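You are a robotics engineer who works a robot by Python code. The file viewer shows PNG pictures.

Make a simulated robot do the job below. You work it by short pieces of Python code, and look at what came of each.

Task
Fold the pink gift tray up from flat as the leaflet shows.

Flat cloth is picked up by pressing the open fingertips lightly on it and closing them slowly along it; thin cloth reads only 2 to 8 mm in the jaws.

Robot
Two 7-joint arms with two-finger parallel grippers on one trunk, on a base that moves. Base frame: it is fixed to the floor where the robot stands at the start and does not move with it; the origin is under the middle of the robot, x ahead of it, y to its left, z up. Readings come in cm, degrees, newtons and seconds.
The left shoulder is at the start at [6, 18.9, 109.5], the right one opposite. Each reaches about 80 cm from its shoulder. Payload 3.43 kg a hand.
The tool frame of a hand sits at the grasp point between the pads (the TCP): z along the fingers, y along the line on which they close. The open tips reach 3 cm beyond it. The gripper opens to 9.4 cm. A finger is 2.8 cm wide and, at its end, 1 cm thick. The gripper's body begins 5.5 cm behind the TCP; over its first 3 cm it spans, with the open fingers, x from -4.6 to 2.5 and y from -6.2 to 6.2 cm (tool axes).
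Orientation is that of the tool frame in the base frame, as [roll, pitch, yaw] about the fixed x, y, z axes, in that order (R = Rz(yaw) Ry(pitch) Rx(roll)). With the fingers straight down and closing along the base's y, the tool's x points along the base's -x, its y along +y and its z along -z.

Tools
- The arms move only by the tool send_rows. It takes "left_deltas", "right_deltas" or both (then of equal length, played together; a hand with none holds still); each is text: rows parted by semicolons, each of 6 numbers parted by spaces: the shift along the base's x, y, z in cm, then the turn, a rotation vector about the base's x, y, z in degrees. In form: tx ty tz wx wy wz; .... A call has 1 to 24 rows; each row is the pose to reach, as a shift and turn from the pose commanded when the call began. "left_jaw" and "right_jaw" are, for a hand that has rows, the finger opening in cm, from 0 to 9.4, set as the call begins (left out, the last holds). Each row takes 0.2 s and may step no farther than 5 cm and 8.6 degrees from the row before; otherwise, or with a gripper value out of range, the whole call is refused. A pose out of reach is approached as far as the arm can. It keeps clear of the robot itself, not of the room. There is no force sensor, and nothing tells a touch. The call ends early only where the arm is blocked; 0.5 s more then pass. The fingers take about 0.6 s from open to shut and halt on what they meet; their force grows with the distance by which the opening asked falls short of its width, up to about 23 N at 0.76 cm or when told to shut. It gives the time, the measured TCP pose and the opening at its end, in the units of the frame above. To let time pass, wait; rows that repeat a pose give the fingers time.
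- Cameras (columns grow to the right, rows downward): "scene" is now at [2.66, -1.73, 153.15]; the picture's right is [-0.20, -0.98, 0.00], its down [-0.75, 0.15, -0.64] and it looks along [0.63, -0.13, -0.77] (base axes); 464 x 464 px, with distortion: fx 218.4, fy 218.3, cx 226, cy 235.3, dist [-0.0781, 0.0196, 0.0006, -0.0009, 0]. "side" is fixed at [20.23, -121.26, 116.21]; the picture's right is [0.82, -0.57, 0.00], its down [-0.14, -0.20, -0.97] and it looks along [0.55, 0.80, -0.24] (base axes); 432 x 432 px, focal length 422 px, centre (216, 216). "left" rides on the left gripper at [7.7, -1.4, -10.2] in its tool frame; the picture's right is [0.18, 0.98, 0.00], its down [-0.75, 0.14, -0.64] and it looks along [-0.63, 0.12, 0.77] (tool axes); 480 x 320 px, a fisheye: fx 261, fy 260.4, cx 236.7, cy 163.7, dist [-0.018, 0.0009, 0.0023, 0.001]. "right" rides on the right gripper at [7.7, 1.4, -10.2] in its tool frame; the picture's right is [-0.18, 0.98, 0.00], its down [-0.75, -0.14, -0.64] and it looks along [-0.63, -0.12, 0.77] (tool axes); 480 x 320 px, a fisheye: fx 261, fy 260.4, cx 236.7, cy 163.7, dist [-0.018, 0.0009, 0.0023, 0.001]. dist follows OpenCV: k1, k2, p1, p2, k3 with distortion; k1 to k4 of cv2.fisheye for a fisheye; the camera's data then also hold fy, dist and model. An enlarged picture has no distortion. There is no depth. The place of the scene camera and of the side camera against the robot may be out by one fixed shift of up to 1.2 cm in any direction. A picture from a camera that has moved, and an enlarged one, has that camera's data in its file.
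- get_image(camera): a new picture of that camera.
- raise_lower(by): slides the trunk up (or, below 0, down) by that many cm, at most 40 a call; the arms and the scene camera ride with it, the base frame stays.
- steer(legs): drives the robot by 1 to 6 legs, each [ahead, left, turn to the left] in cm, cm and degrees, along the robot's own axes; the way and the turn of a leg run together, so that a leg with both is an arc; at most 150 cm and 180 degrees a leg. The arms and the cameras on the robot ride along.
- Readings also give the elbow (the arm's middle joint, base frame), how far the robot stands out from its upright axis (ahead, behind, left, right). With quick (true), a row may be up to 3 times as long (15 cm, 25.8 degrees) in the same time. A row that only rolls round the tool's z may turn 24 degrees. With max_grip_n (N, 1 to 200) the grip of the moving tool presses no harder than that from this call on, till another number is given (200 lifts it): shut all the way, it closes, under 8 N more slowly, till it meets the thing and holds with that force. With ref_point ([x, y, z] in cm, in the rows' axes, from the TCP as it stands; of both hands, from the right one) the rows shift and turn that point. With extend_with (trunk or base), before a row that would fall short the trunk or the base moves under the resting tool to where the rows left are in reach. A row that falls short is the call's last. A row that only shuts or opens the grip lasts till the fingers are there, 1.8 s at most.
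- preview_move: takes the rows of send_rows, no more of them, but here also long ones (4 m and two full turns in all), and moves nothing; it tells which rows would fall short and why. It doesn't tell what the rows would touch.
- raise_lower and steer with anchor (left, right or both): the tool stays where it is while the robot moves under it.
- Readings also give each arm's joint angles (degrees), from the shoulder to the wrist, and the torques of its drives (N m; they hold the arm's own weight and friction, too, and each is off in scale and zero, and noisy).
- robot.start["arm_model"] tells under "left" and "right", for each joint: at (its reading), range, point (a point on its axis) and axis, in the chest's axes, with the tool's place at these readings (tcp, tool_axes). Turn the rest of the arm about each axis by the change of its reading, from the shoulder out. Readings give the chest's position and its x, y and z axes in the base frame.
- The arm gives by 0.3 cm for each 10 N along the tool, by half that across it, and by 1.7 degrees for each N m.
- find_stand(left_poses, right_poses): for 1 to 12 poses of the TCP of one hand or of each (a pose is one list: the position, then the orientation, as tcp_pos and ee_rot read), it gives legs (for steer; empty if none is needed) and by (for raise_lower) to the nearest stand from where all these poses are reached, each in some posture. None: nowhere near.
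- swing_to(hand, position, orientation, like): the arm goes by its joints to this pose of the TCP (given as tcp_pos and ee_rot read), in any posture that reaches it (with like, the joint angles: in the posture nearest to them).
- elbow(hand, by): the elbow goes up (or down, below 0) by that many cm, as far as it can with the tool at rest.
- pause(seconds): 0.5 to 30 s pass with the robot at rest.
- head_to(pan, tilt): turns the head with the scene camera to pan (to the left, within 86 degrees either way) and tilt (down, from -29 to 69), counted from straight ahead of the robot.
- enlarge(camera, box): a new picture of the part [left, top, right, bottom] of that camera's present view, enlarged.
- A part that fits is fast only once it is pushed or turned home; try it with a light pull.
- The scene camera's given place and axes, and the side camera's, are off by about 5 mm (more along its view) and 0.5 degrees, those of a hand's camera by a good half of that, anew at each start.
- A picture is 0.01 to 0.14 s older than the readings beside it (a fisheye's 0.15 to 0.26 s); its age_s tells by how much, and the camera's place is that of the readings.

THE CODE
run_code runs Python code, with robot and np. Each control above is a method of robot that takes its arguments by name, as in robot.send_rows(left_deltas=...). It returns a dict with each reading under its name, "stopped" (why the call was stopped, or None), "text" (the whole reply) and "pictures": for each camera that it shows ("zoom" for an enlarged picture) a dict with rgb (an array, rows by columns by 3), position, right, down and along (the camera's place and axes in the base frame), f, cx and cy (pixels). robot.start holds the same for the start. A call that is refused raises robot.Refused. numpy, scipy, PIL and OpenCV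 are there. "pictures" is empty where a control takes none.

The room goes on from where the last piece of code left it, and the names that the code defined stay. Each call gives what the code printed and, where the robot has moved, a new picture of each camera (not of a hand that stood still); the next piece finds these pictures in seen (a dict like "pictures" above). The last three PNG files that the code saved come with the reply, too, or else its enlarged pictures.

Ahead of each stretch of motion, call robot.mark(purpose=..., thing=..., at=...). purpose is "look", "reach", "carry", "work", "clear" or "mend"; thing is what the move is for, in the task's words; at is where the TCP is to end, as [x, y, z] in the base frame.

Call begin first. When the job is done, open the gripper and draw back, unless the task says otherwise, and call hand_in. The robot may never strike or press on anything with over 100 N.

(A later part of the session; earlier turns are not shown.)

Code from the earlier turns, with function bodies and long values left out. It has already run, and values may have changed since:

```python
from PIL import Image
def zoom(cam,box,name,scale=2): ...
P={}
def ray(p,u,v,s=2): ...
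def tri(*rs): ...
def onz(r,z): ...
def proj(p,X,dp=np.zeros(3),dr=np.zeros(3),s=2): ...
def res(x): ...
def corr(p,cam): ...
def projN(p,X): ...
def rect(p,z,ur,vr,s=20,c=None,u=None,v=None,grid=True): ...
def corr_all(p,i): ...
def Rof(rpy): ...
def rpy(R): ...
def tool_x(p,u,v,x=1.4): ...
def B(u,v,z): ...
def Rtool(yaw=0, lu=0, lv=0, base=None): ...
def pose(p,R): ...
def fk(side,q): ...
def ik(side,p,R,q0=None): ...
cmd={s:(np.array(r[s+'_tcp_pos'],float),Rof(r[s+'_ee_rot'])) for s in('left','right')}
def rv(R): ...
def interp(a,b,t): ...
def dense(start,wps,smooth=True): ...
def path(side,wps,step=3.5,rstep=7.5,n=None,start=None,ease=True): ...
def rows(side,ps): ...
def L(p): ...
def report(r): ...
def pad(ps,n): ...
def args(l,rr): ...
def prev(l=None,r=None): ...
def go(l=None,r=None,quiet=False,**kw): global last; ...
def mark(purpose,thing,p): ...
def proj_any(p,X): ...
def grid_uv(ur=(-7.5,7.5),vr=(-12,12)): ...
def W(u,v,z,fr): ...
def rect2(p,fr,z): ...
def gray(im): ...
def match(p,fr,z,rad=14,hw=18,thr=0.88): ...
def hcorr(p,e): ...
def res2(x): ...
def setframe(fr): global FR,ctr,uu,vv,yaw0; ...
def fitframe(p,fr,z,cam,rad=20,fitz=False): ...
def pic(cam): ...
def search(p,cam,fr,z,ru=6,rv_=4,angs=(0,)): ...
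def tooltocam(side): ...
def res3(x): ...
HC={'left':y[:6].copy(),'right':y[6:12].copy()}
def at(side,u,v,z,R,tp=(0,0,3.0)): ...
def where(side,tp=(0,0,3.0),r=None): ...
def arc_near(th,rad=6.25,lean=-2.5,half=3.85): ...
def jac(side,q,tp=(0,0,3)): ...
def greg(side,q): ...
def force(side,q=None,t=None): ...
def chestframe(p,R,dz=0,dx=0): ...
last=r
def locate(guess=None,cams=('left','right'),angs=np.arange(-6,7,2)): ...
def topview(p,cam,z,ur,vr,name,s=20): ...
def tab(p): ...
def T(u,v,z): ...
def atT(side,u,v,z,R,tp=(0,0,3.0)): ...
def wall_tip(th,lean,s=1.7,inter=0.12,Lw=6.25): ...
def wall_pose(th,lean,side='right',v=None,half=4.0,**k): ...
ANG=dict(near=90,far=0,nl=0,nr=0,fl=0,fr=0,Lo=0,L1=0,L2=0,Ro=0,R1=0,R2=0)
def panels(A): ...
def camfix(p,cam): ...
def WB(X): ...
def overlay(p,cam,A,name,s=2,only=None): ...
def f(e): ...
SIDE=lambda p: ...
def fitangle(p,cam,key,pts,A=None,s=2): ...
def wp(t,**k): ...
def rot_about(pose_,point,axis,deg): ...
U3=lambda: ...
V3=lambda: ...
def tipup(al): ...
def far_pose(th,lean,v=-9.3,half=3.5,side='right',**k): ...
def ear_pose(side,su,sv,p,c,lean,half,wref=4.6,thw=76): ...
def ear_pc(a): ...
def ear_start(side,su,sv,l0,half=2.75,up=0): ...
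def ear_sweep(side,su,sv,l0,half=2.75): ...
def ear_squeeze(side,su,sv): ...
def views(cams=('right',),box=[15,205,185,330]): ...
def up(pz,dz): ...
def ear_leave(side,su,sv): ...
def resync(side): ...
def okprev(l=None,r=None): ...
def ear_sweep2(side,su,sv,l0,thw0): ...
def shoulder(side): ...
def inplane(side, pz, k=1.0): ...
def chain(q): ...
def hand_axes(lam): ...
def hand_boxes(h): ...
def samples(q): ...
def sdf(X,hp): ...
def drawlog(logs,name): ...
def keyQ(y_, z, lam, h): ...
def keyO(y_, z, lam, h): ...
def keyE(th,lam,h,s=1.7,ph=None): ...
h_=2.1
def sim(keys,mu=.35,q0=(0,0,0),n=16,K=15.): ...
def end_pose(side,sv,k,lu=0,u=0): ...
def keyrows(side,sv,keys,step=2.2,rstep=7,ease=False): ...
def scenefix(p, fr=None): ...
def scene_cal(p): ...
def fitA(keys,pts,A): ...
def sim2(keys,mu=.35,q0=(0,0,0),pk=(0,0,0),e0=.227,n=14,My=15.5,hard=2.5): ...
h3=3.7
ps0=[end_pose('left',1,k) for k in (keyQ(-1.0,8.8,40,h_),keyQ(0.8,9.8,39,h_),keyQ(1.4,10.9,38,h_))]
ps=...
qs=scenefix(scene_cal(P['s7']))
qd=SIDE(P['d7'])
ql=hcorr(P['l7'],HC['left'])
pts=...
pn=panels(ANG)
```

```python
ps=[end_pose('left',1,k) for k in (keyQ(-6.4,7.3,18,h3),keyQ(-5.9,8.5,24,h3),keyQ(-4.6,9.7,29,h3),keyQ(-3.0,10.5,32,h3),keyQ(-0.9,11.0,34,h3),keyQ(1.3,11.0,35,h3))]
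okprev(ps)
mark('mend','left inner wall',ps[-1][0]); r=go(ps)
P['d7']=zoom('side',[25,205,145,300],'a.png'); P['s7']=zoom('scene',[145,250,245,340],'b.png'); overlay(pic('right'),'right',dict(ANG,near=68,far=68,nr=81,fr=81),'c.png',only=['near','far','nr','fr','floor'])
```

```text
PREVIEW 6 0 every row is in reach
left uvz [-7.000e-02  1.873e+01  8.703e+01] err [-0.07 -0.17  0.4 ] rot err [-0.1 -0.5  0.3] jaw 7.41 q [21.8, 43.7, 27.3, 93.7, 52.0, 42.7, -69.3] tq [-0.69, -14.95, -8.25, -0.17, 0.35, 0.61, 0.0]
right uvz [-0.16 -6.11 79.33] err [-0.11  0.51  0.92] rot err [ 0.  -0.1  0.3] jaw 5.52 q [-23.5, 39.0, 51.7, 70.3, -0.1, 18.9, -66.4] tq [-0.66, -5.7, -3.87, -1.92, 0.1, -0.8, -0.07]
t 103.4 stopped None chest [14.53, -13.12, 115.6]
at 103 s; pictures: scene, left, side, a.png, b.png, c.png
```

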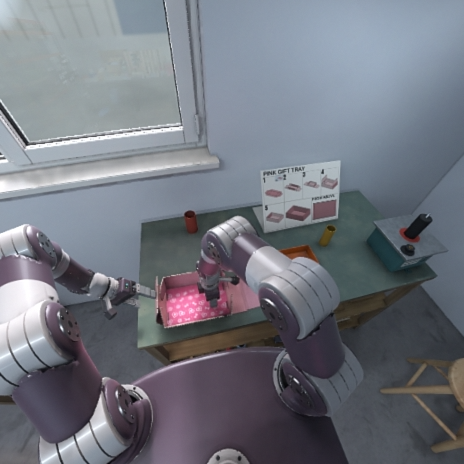

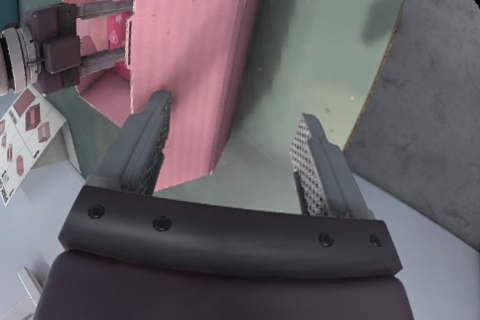

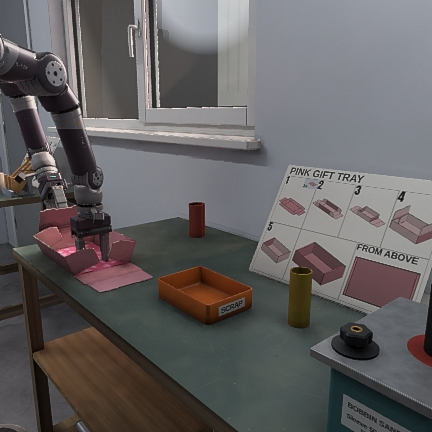

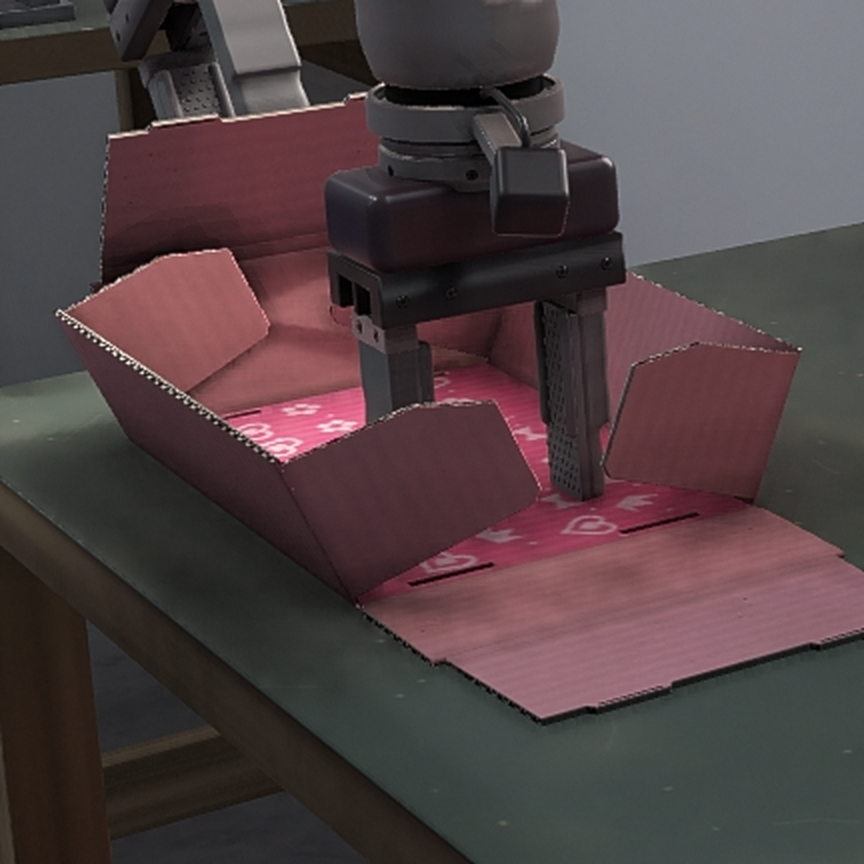

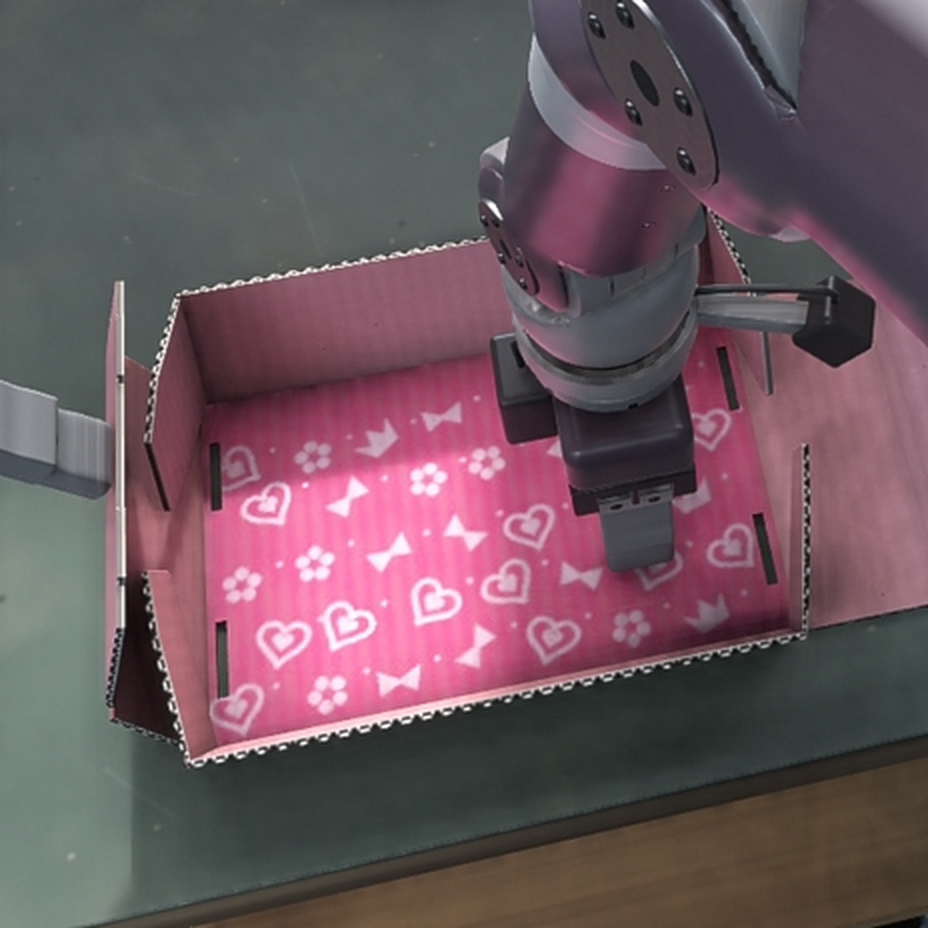

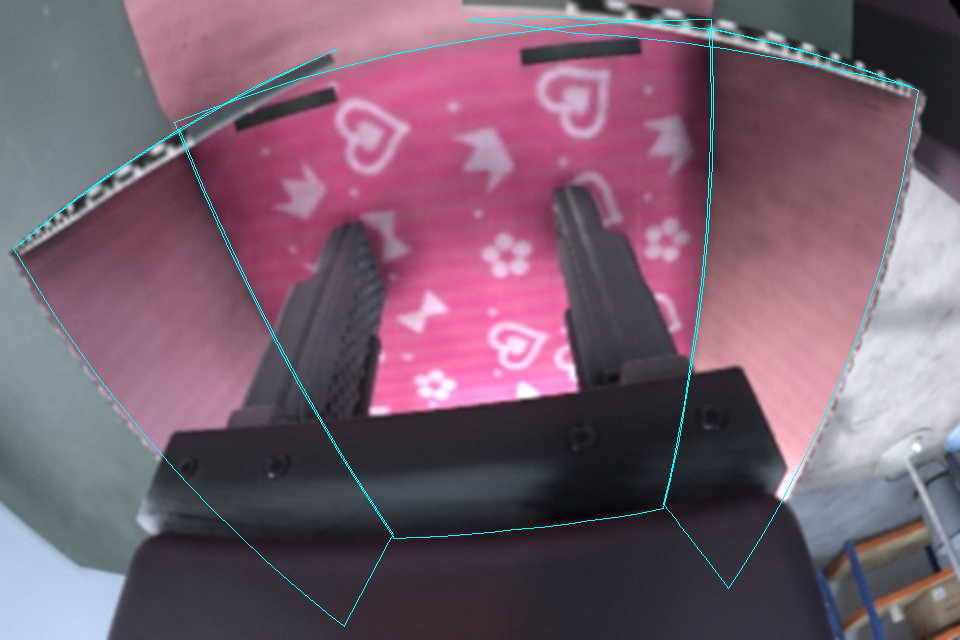

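```python
Rv=Rtool(90)
ps0=path('right',[at('right',0,-6.7,1.0,Rv),at('right',0,-8.2,6.2,Rv)],step=2.6)
ps=path('right',[at('right',0.1,-10,7.9,Rv),at('right',0.15,-12.7,7.7,Rv)],start=ps0[-1],step=2)
okprev(None,ps0+ps)
mark('reach','right ears',ps[-1][0]); r=go(None,ps0,quiet=True); r=go(None,ps,right_jaw=9.4,max_grip_n=200)
o,pp=locate(cams=('right',))
ANG.update(near=68,far=68,nr=81,fr=81,nl=78,fl=78,Lo=62,L1=25,L2=17)
P['r8']=zoom('right',[90,20,400,230],'a.png'); P['d8']=zoom('side',[55,210,145,300],'b.png'); print(where('right',(0,5.2,3)),where('right',(0,-5.2,3)))
```

```text
PREVIEW 0 8 every row is in reach
left uvz [-4.000e-02  1.879e+01  8.698e+01] err [-0.04 -0.11  0.35] rot err [ 0.1 -0.4  0.3] jaw 7.41 q [21.8, 43.5, 27.4, 93.9, 52.0, 42.6, -69.5] tq [0.04, -15.05, -8.68, -0.74, 0.28, 0.76, 0.06]
right uvz [ 1.000e-02 -1.233e+01  8.684e+01] err [-0.09  0.39  0.08] rot err [ 0.1 -0.1  0.3] jaw 9.4 q [-14.3, 22.6, 52.0, 83.0, 0.0, 22.2, -75.6] tq [-0.4, -11.73, -8.21, -2.65, -0.01, 0.02, -0.01]
t 106.5 stopped None chest [14.71, -13.17, 115.62]
right n 99 frame [55.05 -7.42  5.01] z 75.94 rms 0.16
[ -5.18 -12.36   7.55] [  5.22 -12.3    7.57]
at 106 s; pictures: scene, right, side, a.png, b.png
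```

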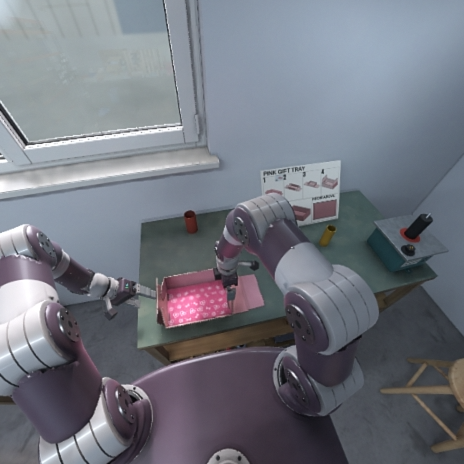

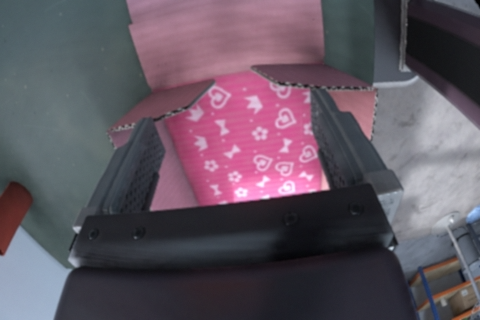

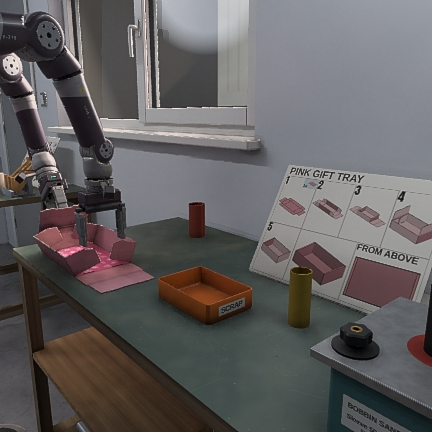

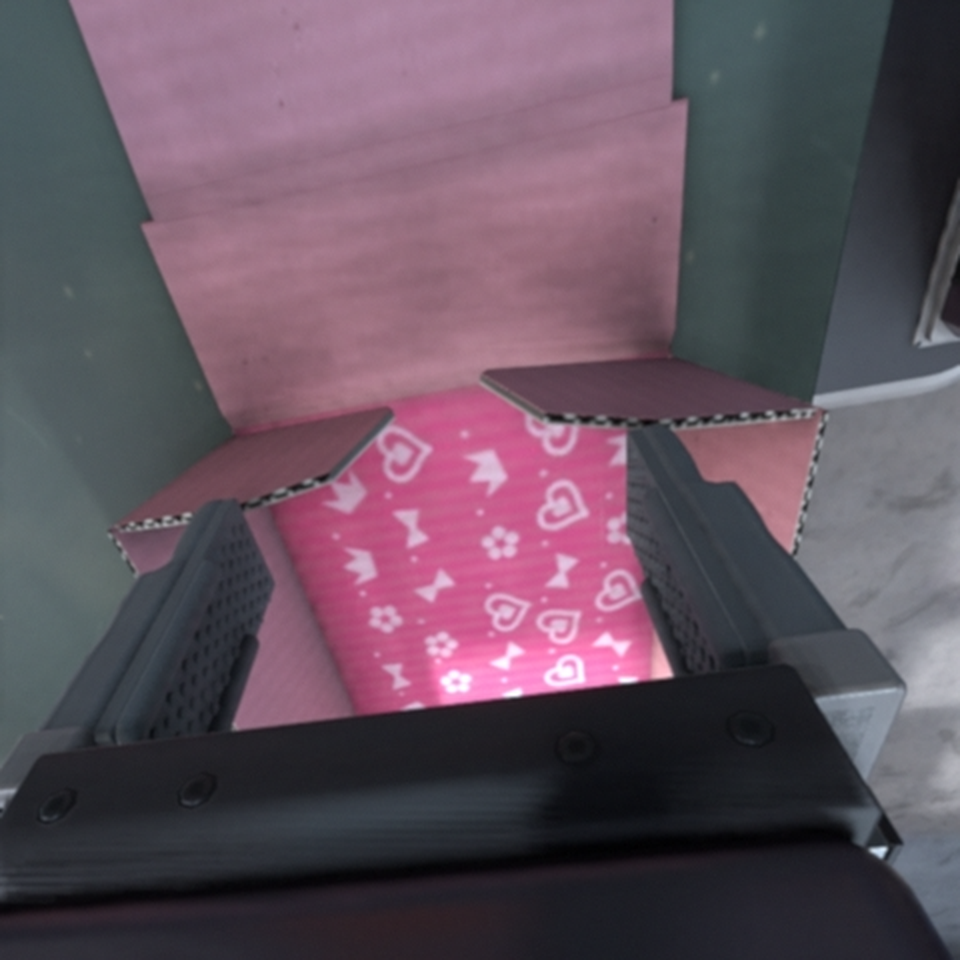

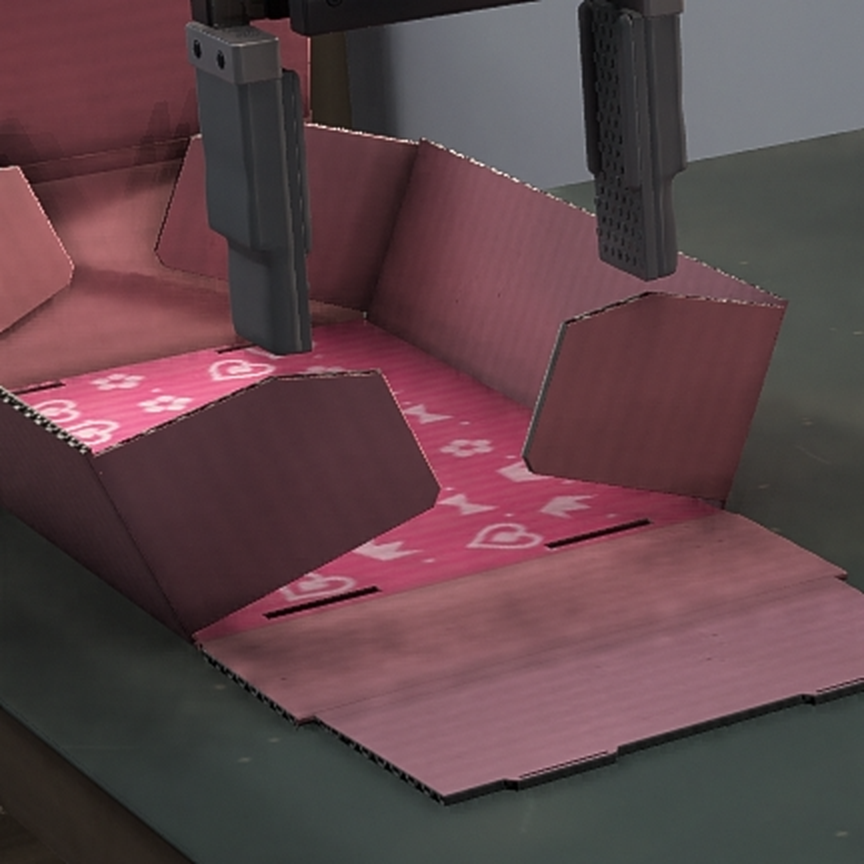

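```python
setframe(o['right'])
qr=hcorr(P['r8'],HC['right']); qd=SIDE(P['d8'])
pts=[(qr,'nr',3,547,417),(qr,'nr',2,485,377),(qr,'near',2,823,413),(qr,'fr',3,328,480),(qr,'fr',2,390,413),(qr,'far',2,112,532),
(qd,'nr',3,378,372),(qd,'nr',4,276,375),(qd,'fr',3,566,321),(qd,'fr',4,650,293),(qd,'far',2,785,302),(qd,'near',2,92,452)]
fitA(['near','far','nr','fr'],pts,ANG); pn=panels(ANG); print(pn['nr'][3:5].round(2),pn['fr'][3:5].round(2))
print(where('right',(0,5.2,3)),where('right',(0,-5.2,3))); report(last)
overlay(P['r8'],'right',ANG,'a.png',only=['near','far','nr','fr','floor']); overlay(P['d8'],'side',ANG,'b.png',only=['near','far','nr','fr','floor'])
```

```text
{'near': np.float64(68.2), 'far': np.float64(67.2), 'nr': np.float64(78.1), 'fr': np.float64(82.7)} 3.6
[[ -2.81 -13.36   6.65]
 [ -5.56 -12.84   6.95]] [[  2.84 -12.78   6.78]
 [  5.63 -12.47   7.01]]
[ -5.17 -11.86   7.55] [  5.23 -11.81   7.57]
left uvz [ 0.   19.28 86.98] err [-0.04 -0.11  0.35] rot err [ 0.1 -0.4  0.3] jaw 7.41 q [21.8, 43.5, 27.4, 93.9, 52.0, 42.6, -69.5] tq [0.04, -15.05, -8.68, -0.74, 0.28, 0.76, 0.06]
right uvz [ 2.000e-02 -1.184e+01  8.684e+01] err [-0.09  0.39  0.08] rot err [ 0.1 -0.1  0.3] jaw 9.4 q [-14.3, 22.6, 52.0, 83.0, 0.0, 22.2, -75.6] tq [-0.4, -11.73, -8.21, -2.65, -0.01, 0.02, -0.01]
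t 106.5 stopped None chest [14.71, -13.17, 115.62]
at 106 s; pictures: a.png, b.png
```

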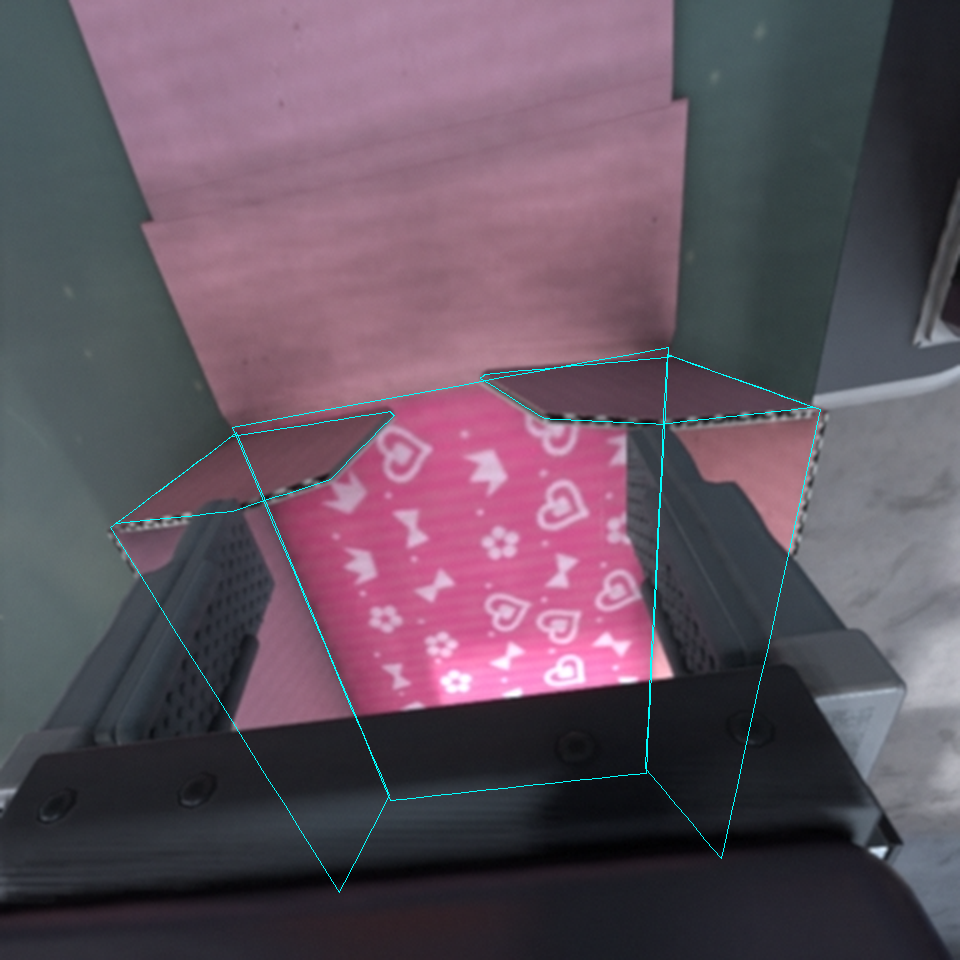

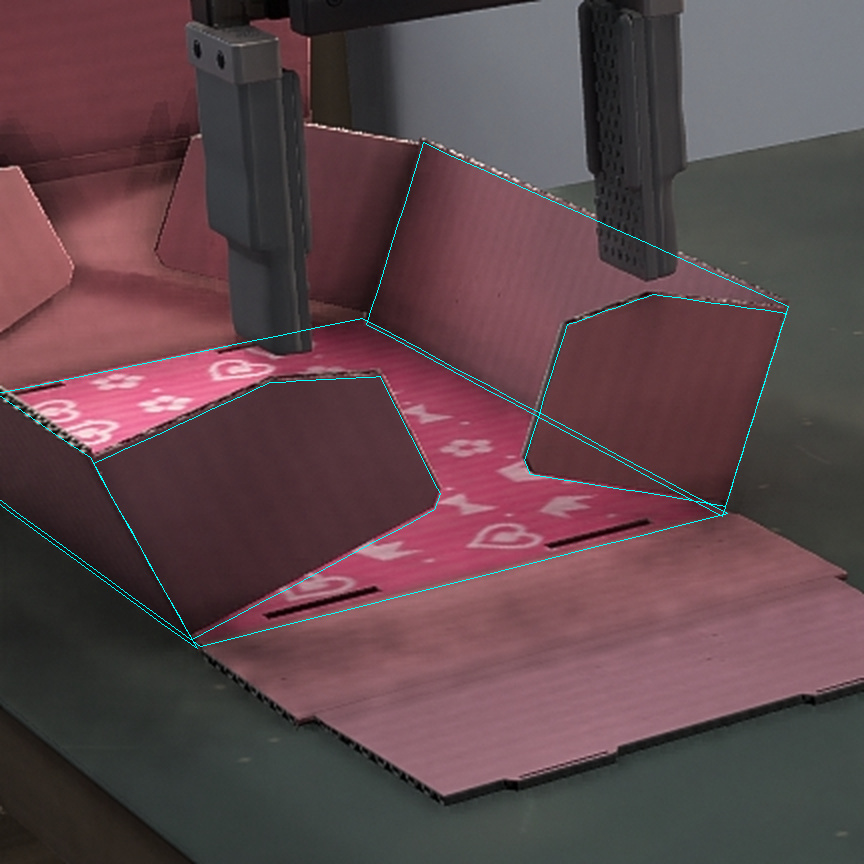

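```python
c0=cmd['right']; base_p=c0[0]-0.8*V3(); z_now=7.56
def earpress(z): return (base_p+[0,0,z-z_now],c0[1])
def zj(j):
    uu_=5.4-(9.4-j)/2; return np.sqrt(7.49**2-(7.7-uu_)**2)-0.15
print([round(zj(j),2) for j in (9.4,8.4,7.5,6.6,5.8,5.1)])
mark('work','right ears',earpress(5.7)[0])
r=go(None,[earpress(7.35),earpress(6.95),earpress(zj(8.4)-0.13)]); print(where('right'))
r=go(None,[earpress(zj(7.5)-0.13)],right_jaw=8.4,quiet=True); print(where('right'),r['right_joint torques'])
r=go(None,[earpress(zj(6.6)-0.1)],right_jaw=7.5); print(where('right'))
P['r8']=zoom('right',[90,20,400,230],'a.png'); P['d8']=zoom('side',[55,210,145,300],'b.png')
```

```text
[np.float64(6.98), np.float64(6.8), np.float64(6.6), np.float64(6.36), np.float64(6.12), np.float64(5.87)]
left uvz [ 0.   19.29 87.  ] err [-0.04 -0.1   0.37] rot err [ 0.1 -0.4  0.3] jaw 7.41 q [21.8, 43.5, 27.3, 93.9, 52.0, 42.5, -69.4] tq [-0.22, -14.08, -8.54, -0.86, 0.26, 0.74, 0.06]
right uvz [-5.00e-02 -1.26e+01  8.62e+01] err [-0.16  0.43  0.33] rot err [ 0.  -0.1  0.3] jaw 9.39 q [-13.2, 23.3, 52.5, 82.9, -0.3, 21.1, -76.5] tq [-0.92, -9.14, -7.0, -2.7, 0.07, -0.24, 0.02]
t 107.5 stopped None chest [14.66, -13.17, 115.64]
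[ -0.05 -12.6    6.92]
[ 1.000e-02 -1.261e+01  6.850e+00] [-0.57, -9.47, -6.87, -2.4, 0.1, -0.15, -0.02]
left uvz [ 0.   19.25 87.01] err [-0.04 -0.14  0.38] rot err [ 0.1 -0.4  0.4] jaw 7.41 q [21.8, 43.6, 27.3, 93.8, 52.0, 42.6, -69.4] tq [0.02, -13.97, -8.68, -0.77, 0.26, 0.75, 0.05]
right uvz [-5.000e-02 -1.253e+01  8.602e+01] err [-0.16  0.5   0.56] rot err [-0.1 -0.4 -0.1] jaw 7.45 q [-13.3, 23.7, 52.6, 82.7, -0.7, 20.6, -75.6] tq [-0.27, -8.67, -5.85, -2.01, 0.11, -0.18, -0.01]
t 108.9 stopped None chest [14.53, -13.15, 115.53]
[ -0.03 -12.54   6.74]
at 109 s; pictures: scene, right, side, a.png, b.png
```

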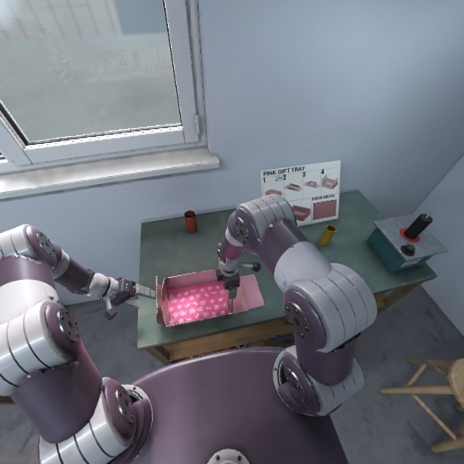

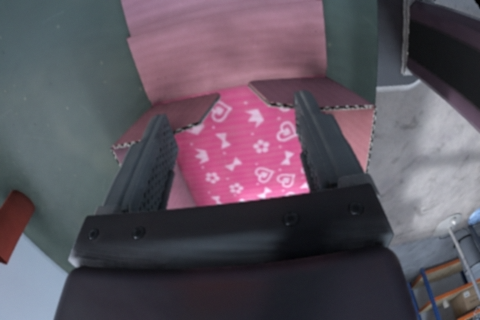

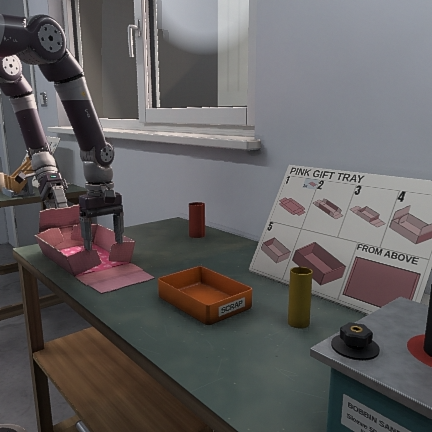

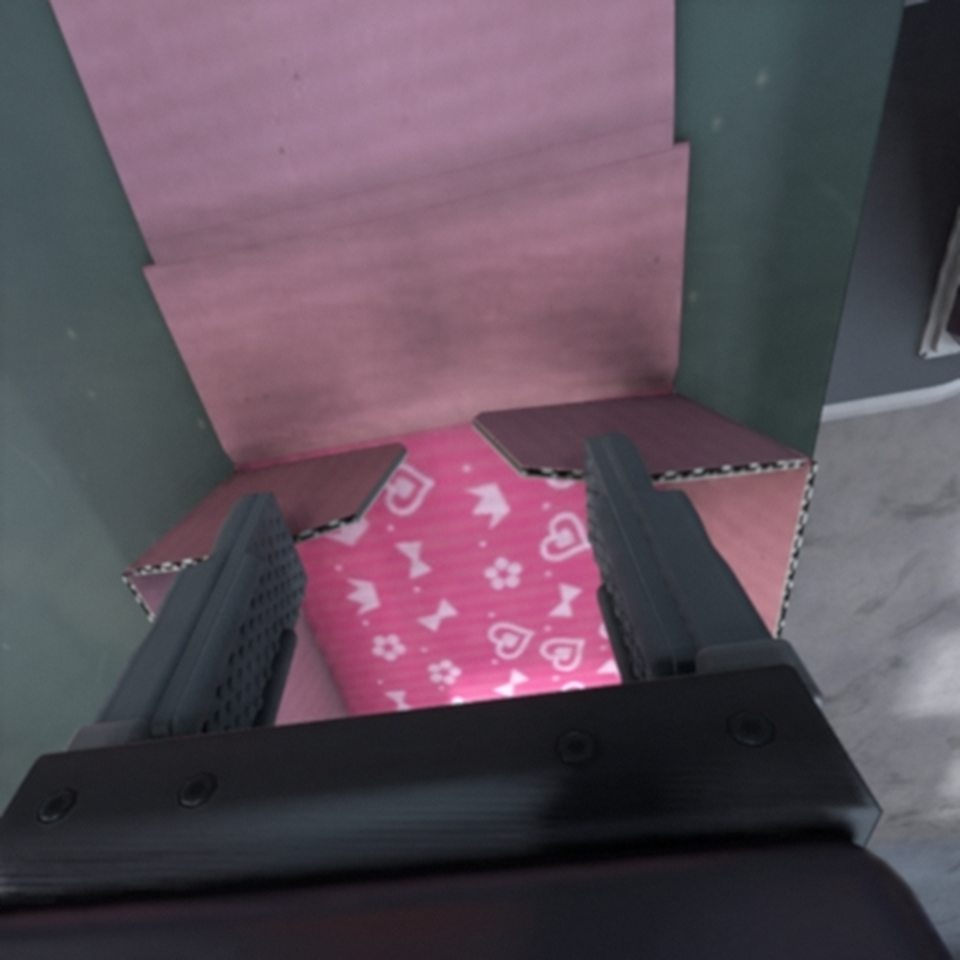

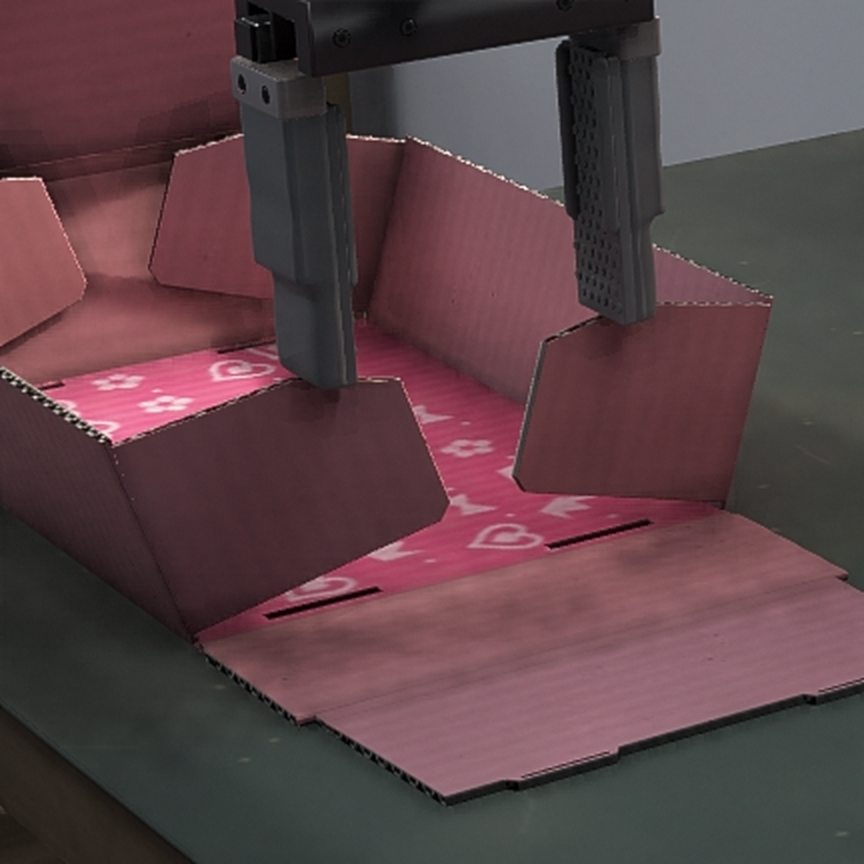

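```python
zc=zj(6.6)-0.1
ps=[earpress(zc-0.15),earpress(zc-0.3),earpress(zc-0.42)]
mark('work','right ears',ps[-1][0])
r=go(None,ps,right_jaw=6.0,max_grip_n=3); print(where('right'))
P['r8']=zoom('right',[90,20,400,230],'a.png'); P['d8']=zoom('side',[55,210,145,300],'b.png')
```

```text
left uvz [ 0.   19.25 87.  ] err [-0.04 -0.14  0.37] rot err [ 0.  -0.3  0.2] jaw 7.41 q [21.8, 43.6, 27.3, 93.8, 51.9, 42.6, -69.3] tq [-0.42, -14.82, -8.51, -0.88, 0.39, 0.59, 0.02]
right uvz [ -0.09 -12.71  85.55] err [-0.2   0.32  0.51] rot err [-0.1 -0.1  0. ] jaw 5.87 q [-13.1, 24.5, 52.7, 82.2, -0.3, 20.5, -76.3] tq [0.34, -7.98, -6.07, -2.41, 0.07, -0.23, -0.04]
t 109.9 stopped None chest [14.51, -13.15, 115.52]
[ -0.09 -12.72   6.27]
at 110 s; pictures: scene, right, side, a.png, b.png
```

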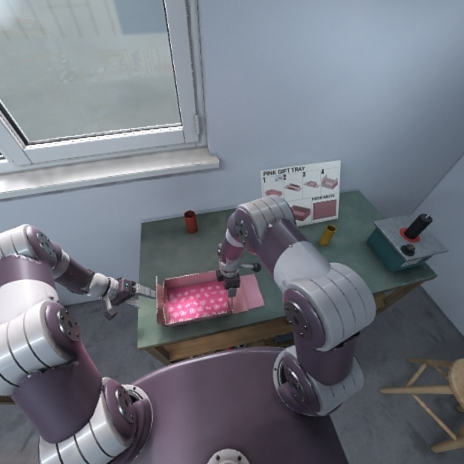

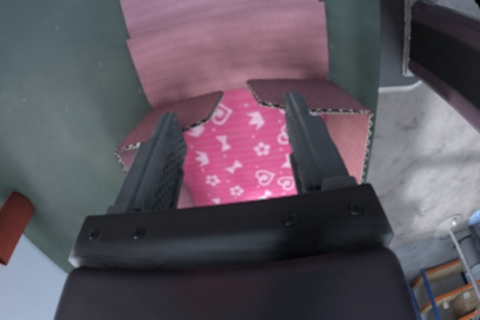

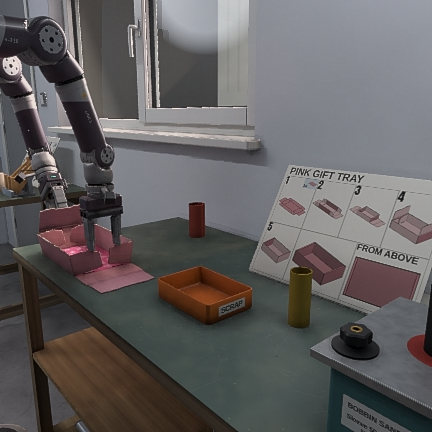

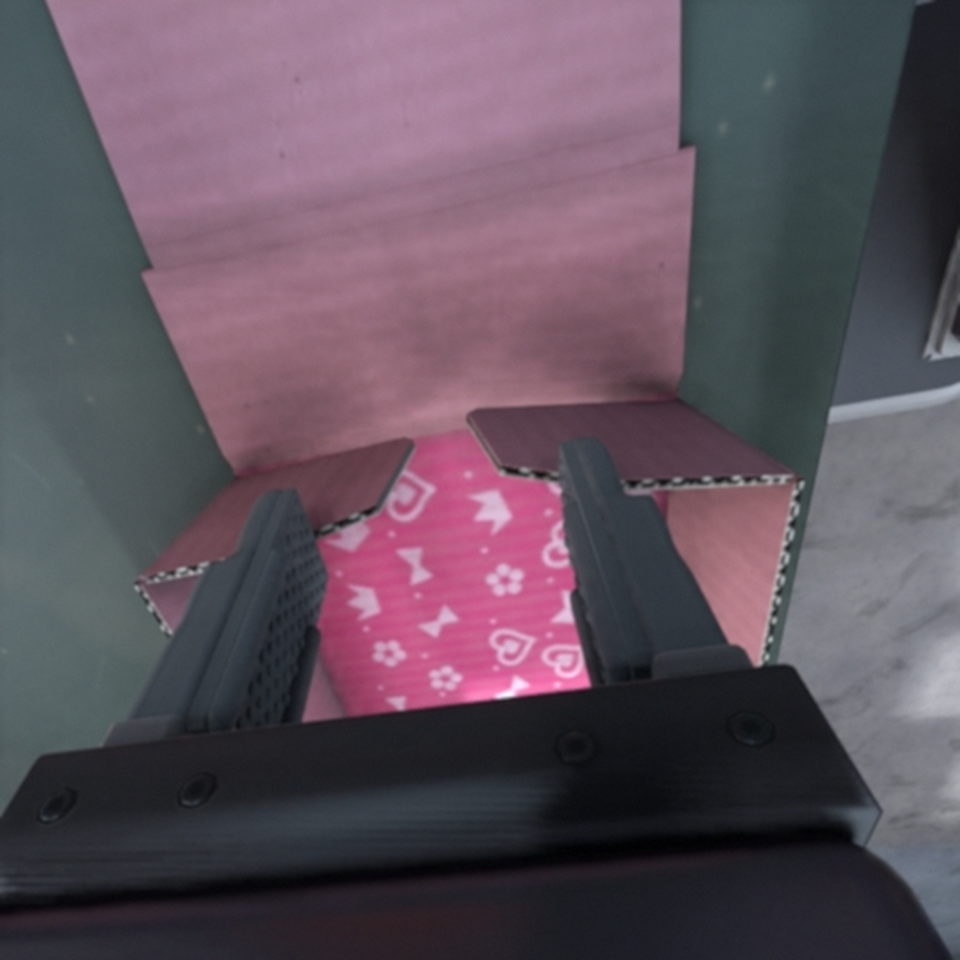

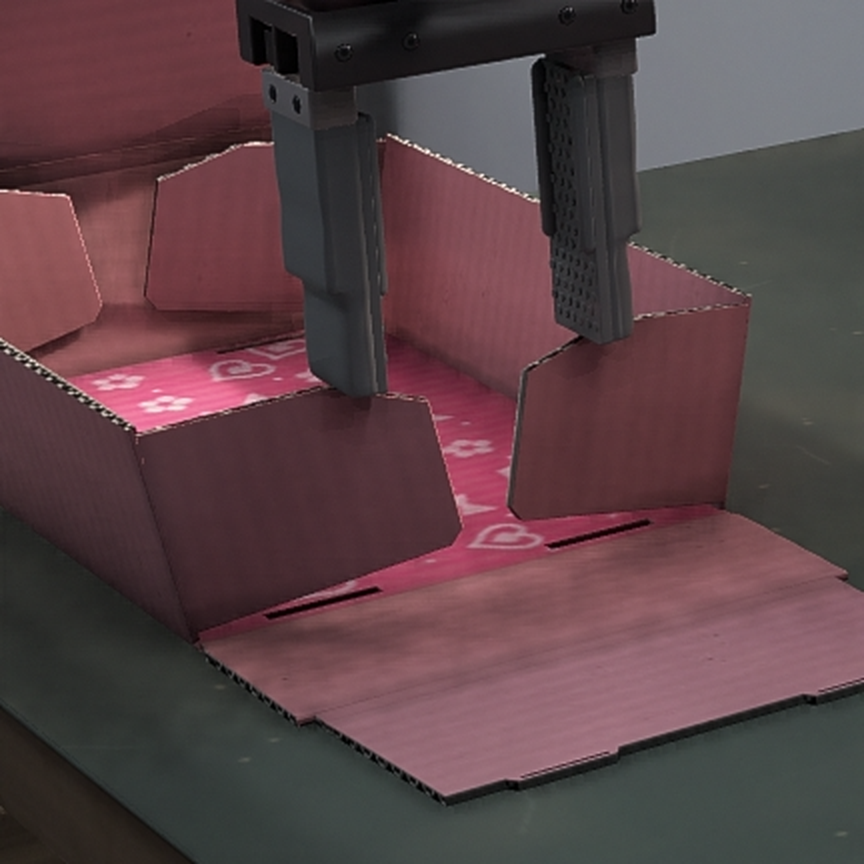

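```python
import inspect
print(base_p,z_now)
zoom('side',[20,195,150,325],'a.png')
zoom('scene',[130,230,300,400],'b.png')
p=pic('left'); Image.fromarray(p['rgb']).resize((960,640),Image.LANCZOS).save('c.png')
```

```text
[ 56.30088856 -20.3912476   86.76      ] 7.56
at 110 s; pictures: a.png, b.png, c.png
```

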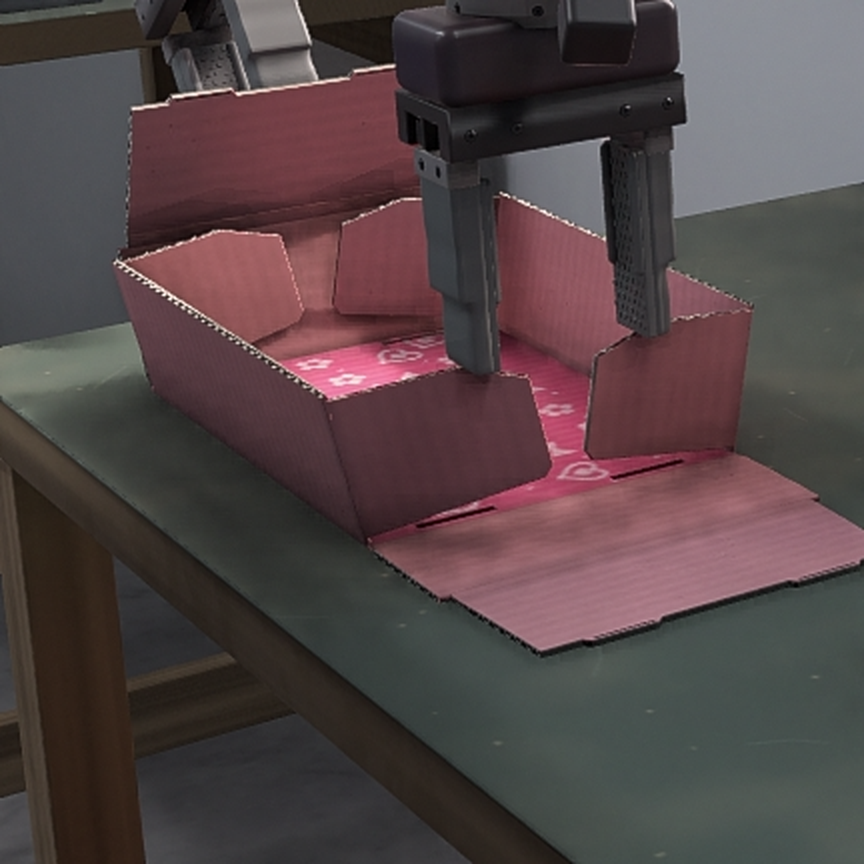

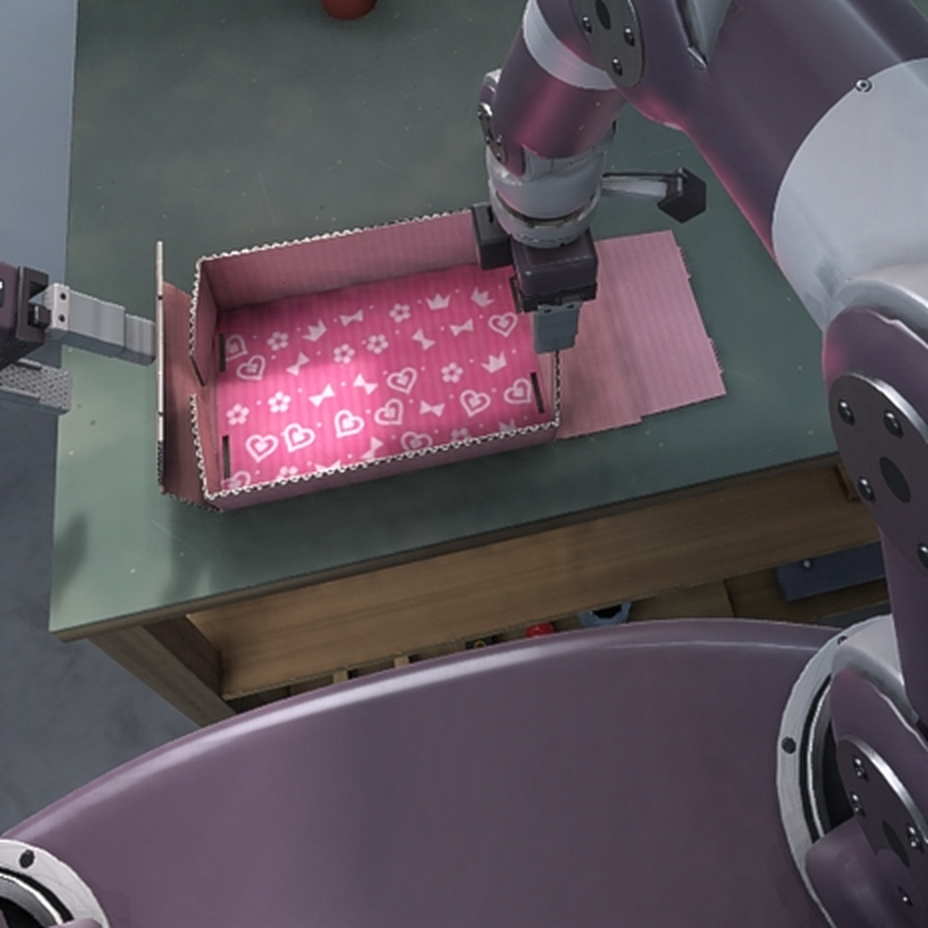

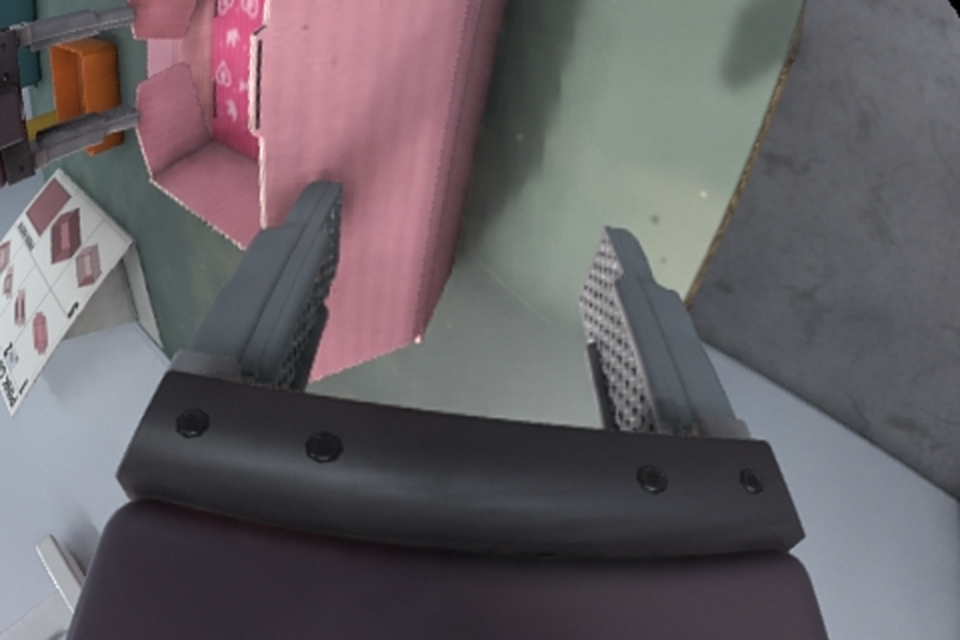

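```python
r=[earpress(zc-0.6),earpress(zc-0.78),earpress(zc-0.93)]
mark('work','ears of the pink gift tray (stand the long walls upright)',r[-1][0])
o=go(r=r,right_jaw=4.4,max_grip_n=3)
print(where('right'))
zoom('side',[20,195,150,325],'a.png')
zoom('scene',[130,230,300,400],'b.png')
p=pic('right'); Image.fromarray(p['rgb']).resize((960,640),Image.LANCZOS).save('c.png')
```

```text
left uvz [ 0.   19.25 87.  ] err [-0.04 -0.14  0.37] rot err [ 0.  -0.3  0.2] jaw 7.41 q [21.8, 43.7, 27.3, 93.7, 51.9, 42.6, -69.3] tq [-0.01, -14.51, -8.78, -0.87, 0.33, 0.69, 0.03]
right uvz [-6.000e-02 -1.267e+01  8.495e+01] err [-0.17  0.36  0.42] rot err [-0.2 -0.4  0.1] jaw 4.18 q [-13.2, 25.3, 53.0, 81.8, -0.8, 19.5, -75.9] tq [-0.17, -8.49, -5.64, -2.15, 0.0, -0.57, 0.02]
t 110.8 stopped None chest [14.49, -13.15, 115.52]
[ -0.04 -12.68   5.67]
at 111 s; pictures: scene, right, side, a.png, b.png, c.png
```

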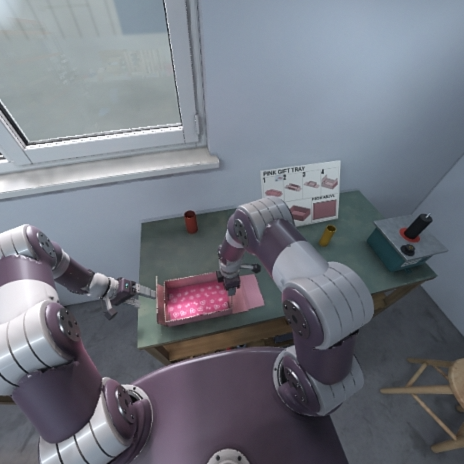

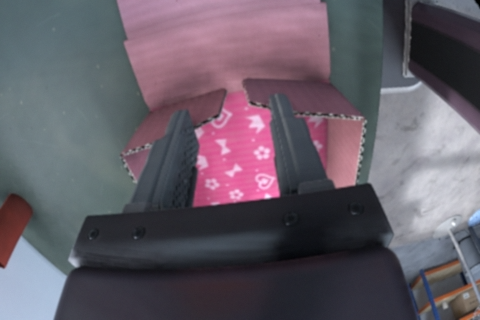

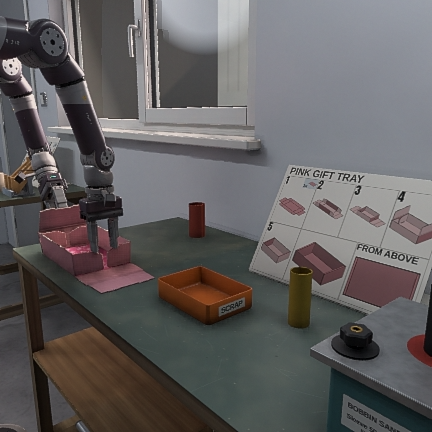

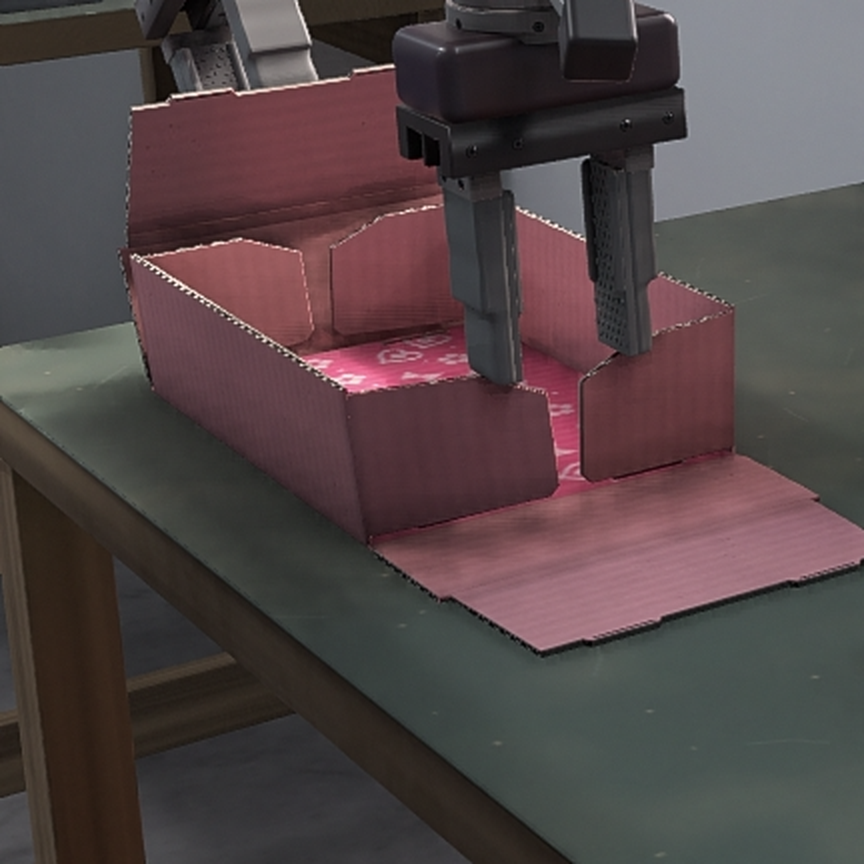

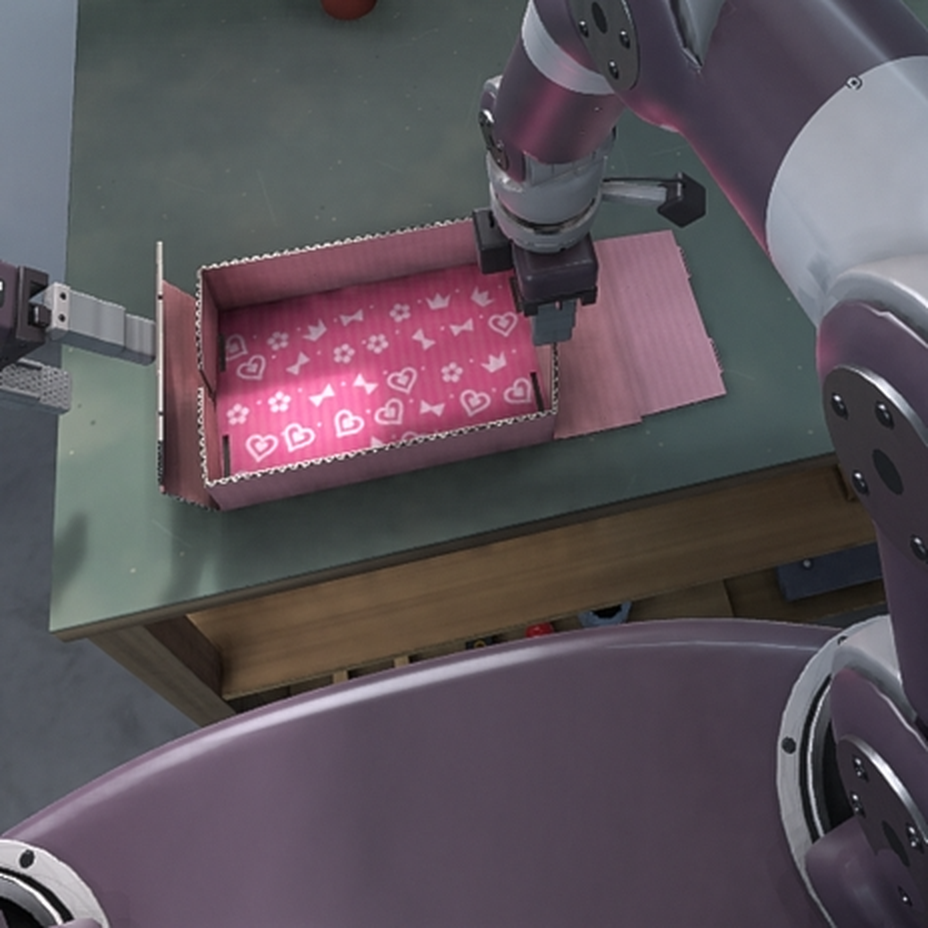

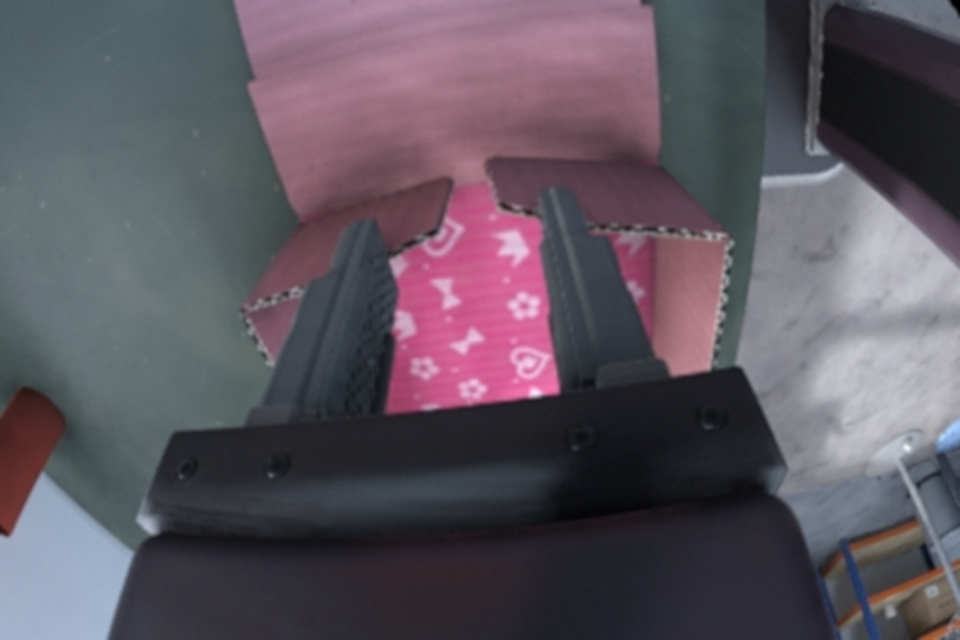

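```python
pz=robot.enlarge(camera='side',box=[20,195,150,325])['pictures']['zoom']
q=camfix(pz,'side')
ANG['near']=86;ANG['far']=86
fitA(['near','far'],[(q,'near',2,346,392),(q,'near',1,131,255),(q,'far',2,734,307)],ANG)
overlay(pz,'side',ANG,'a.png')
overlay(pic('right'),'right',ANG,'b.png')
overlay(pic('left'),'left',ANG,'c.png')
```

```text
{'near': np.float64(86.7), 'far': np.float64(86.0)} 1.4
at 111 s; pictures: a.png, b.png, c.png
```

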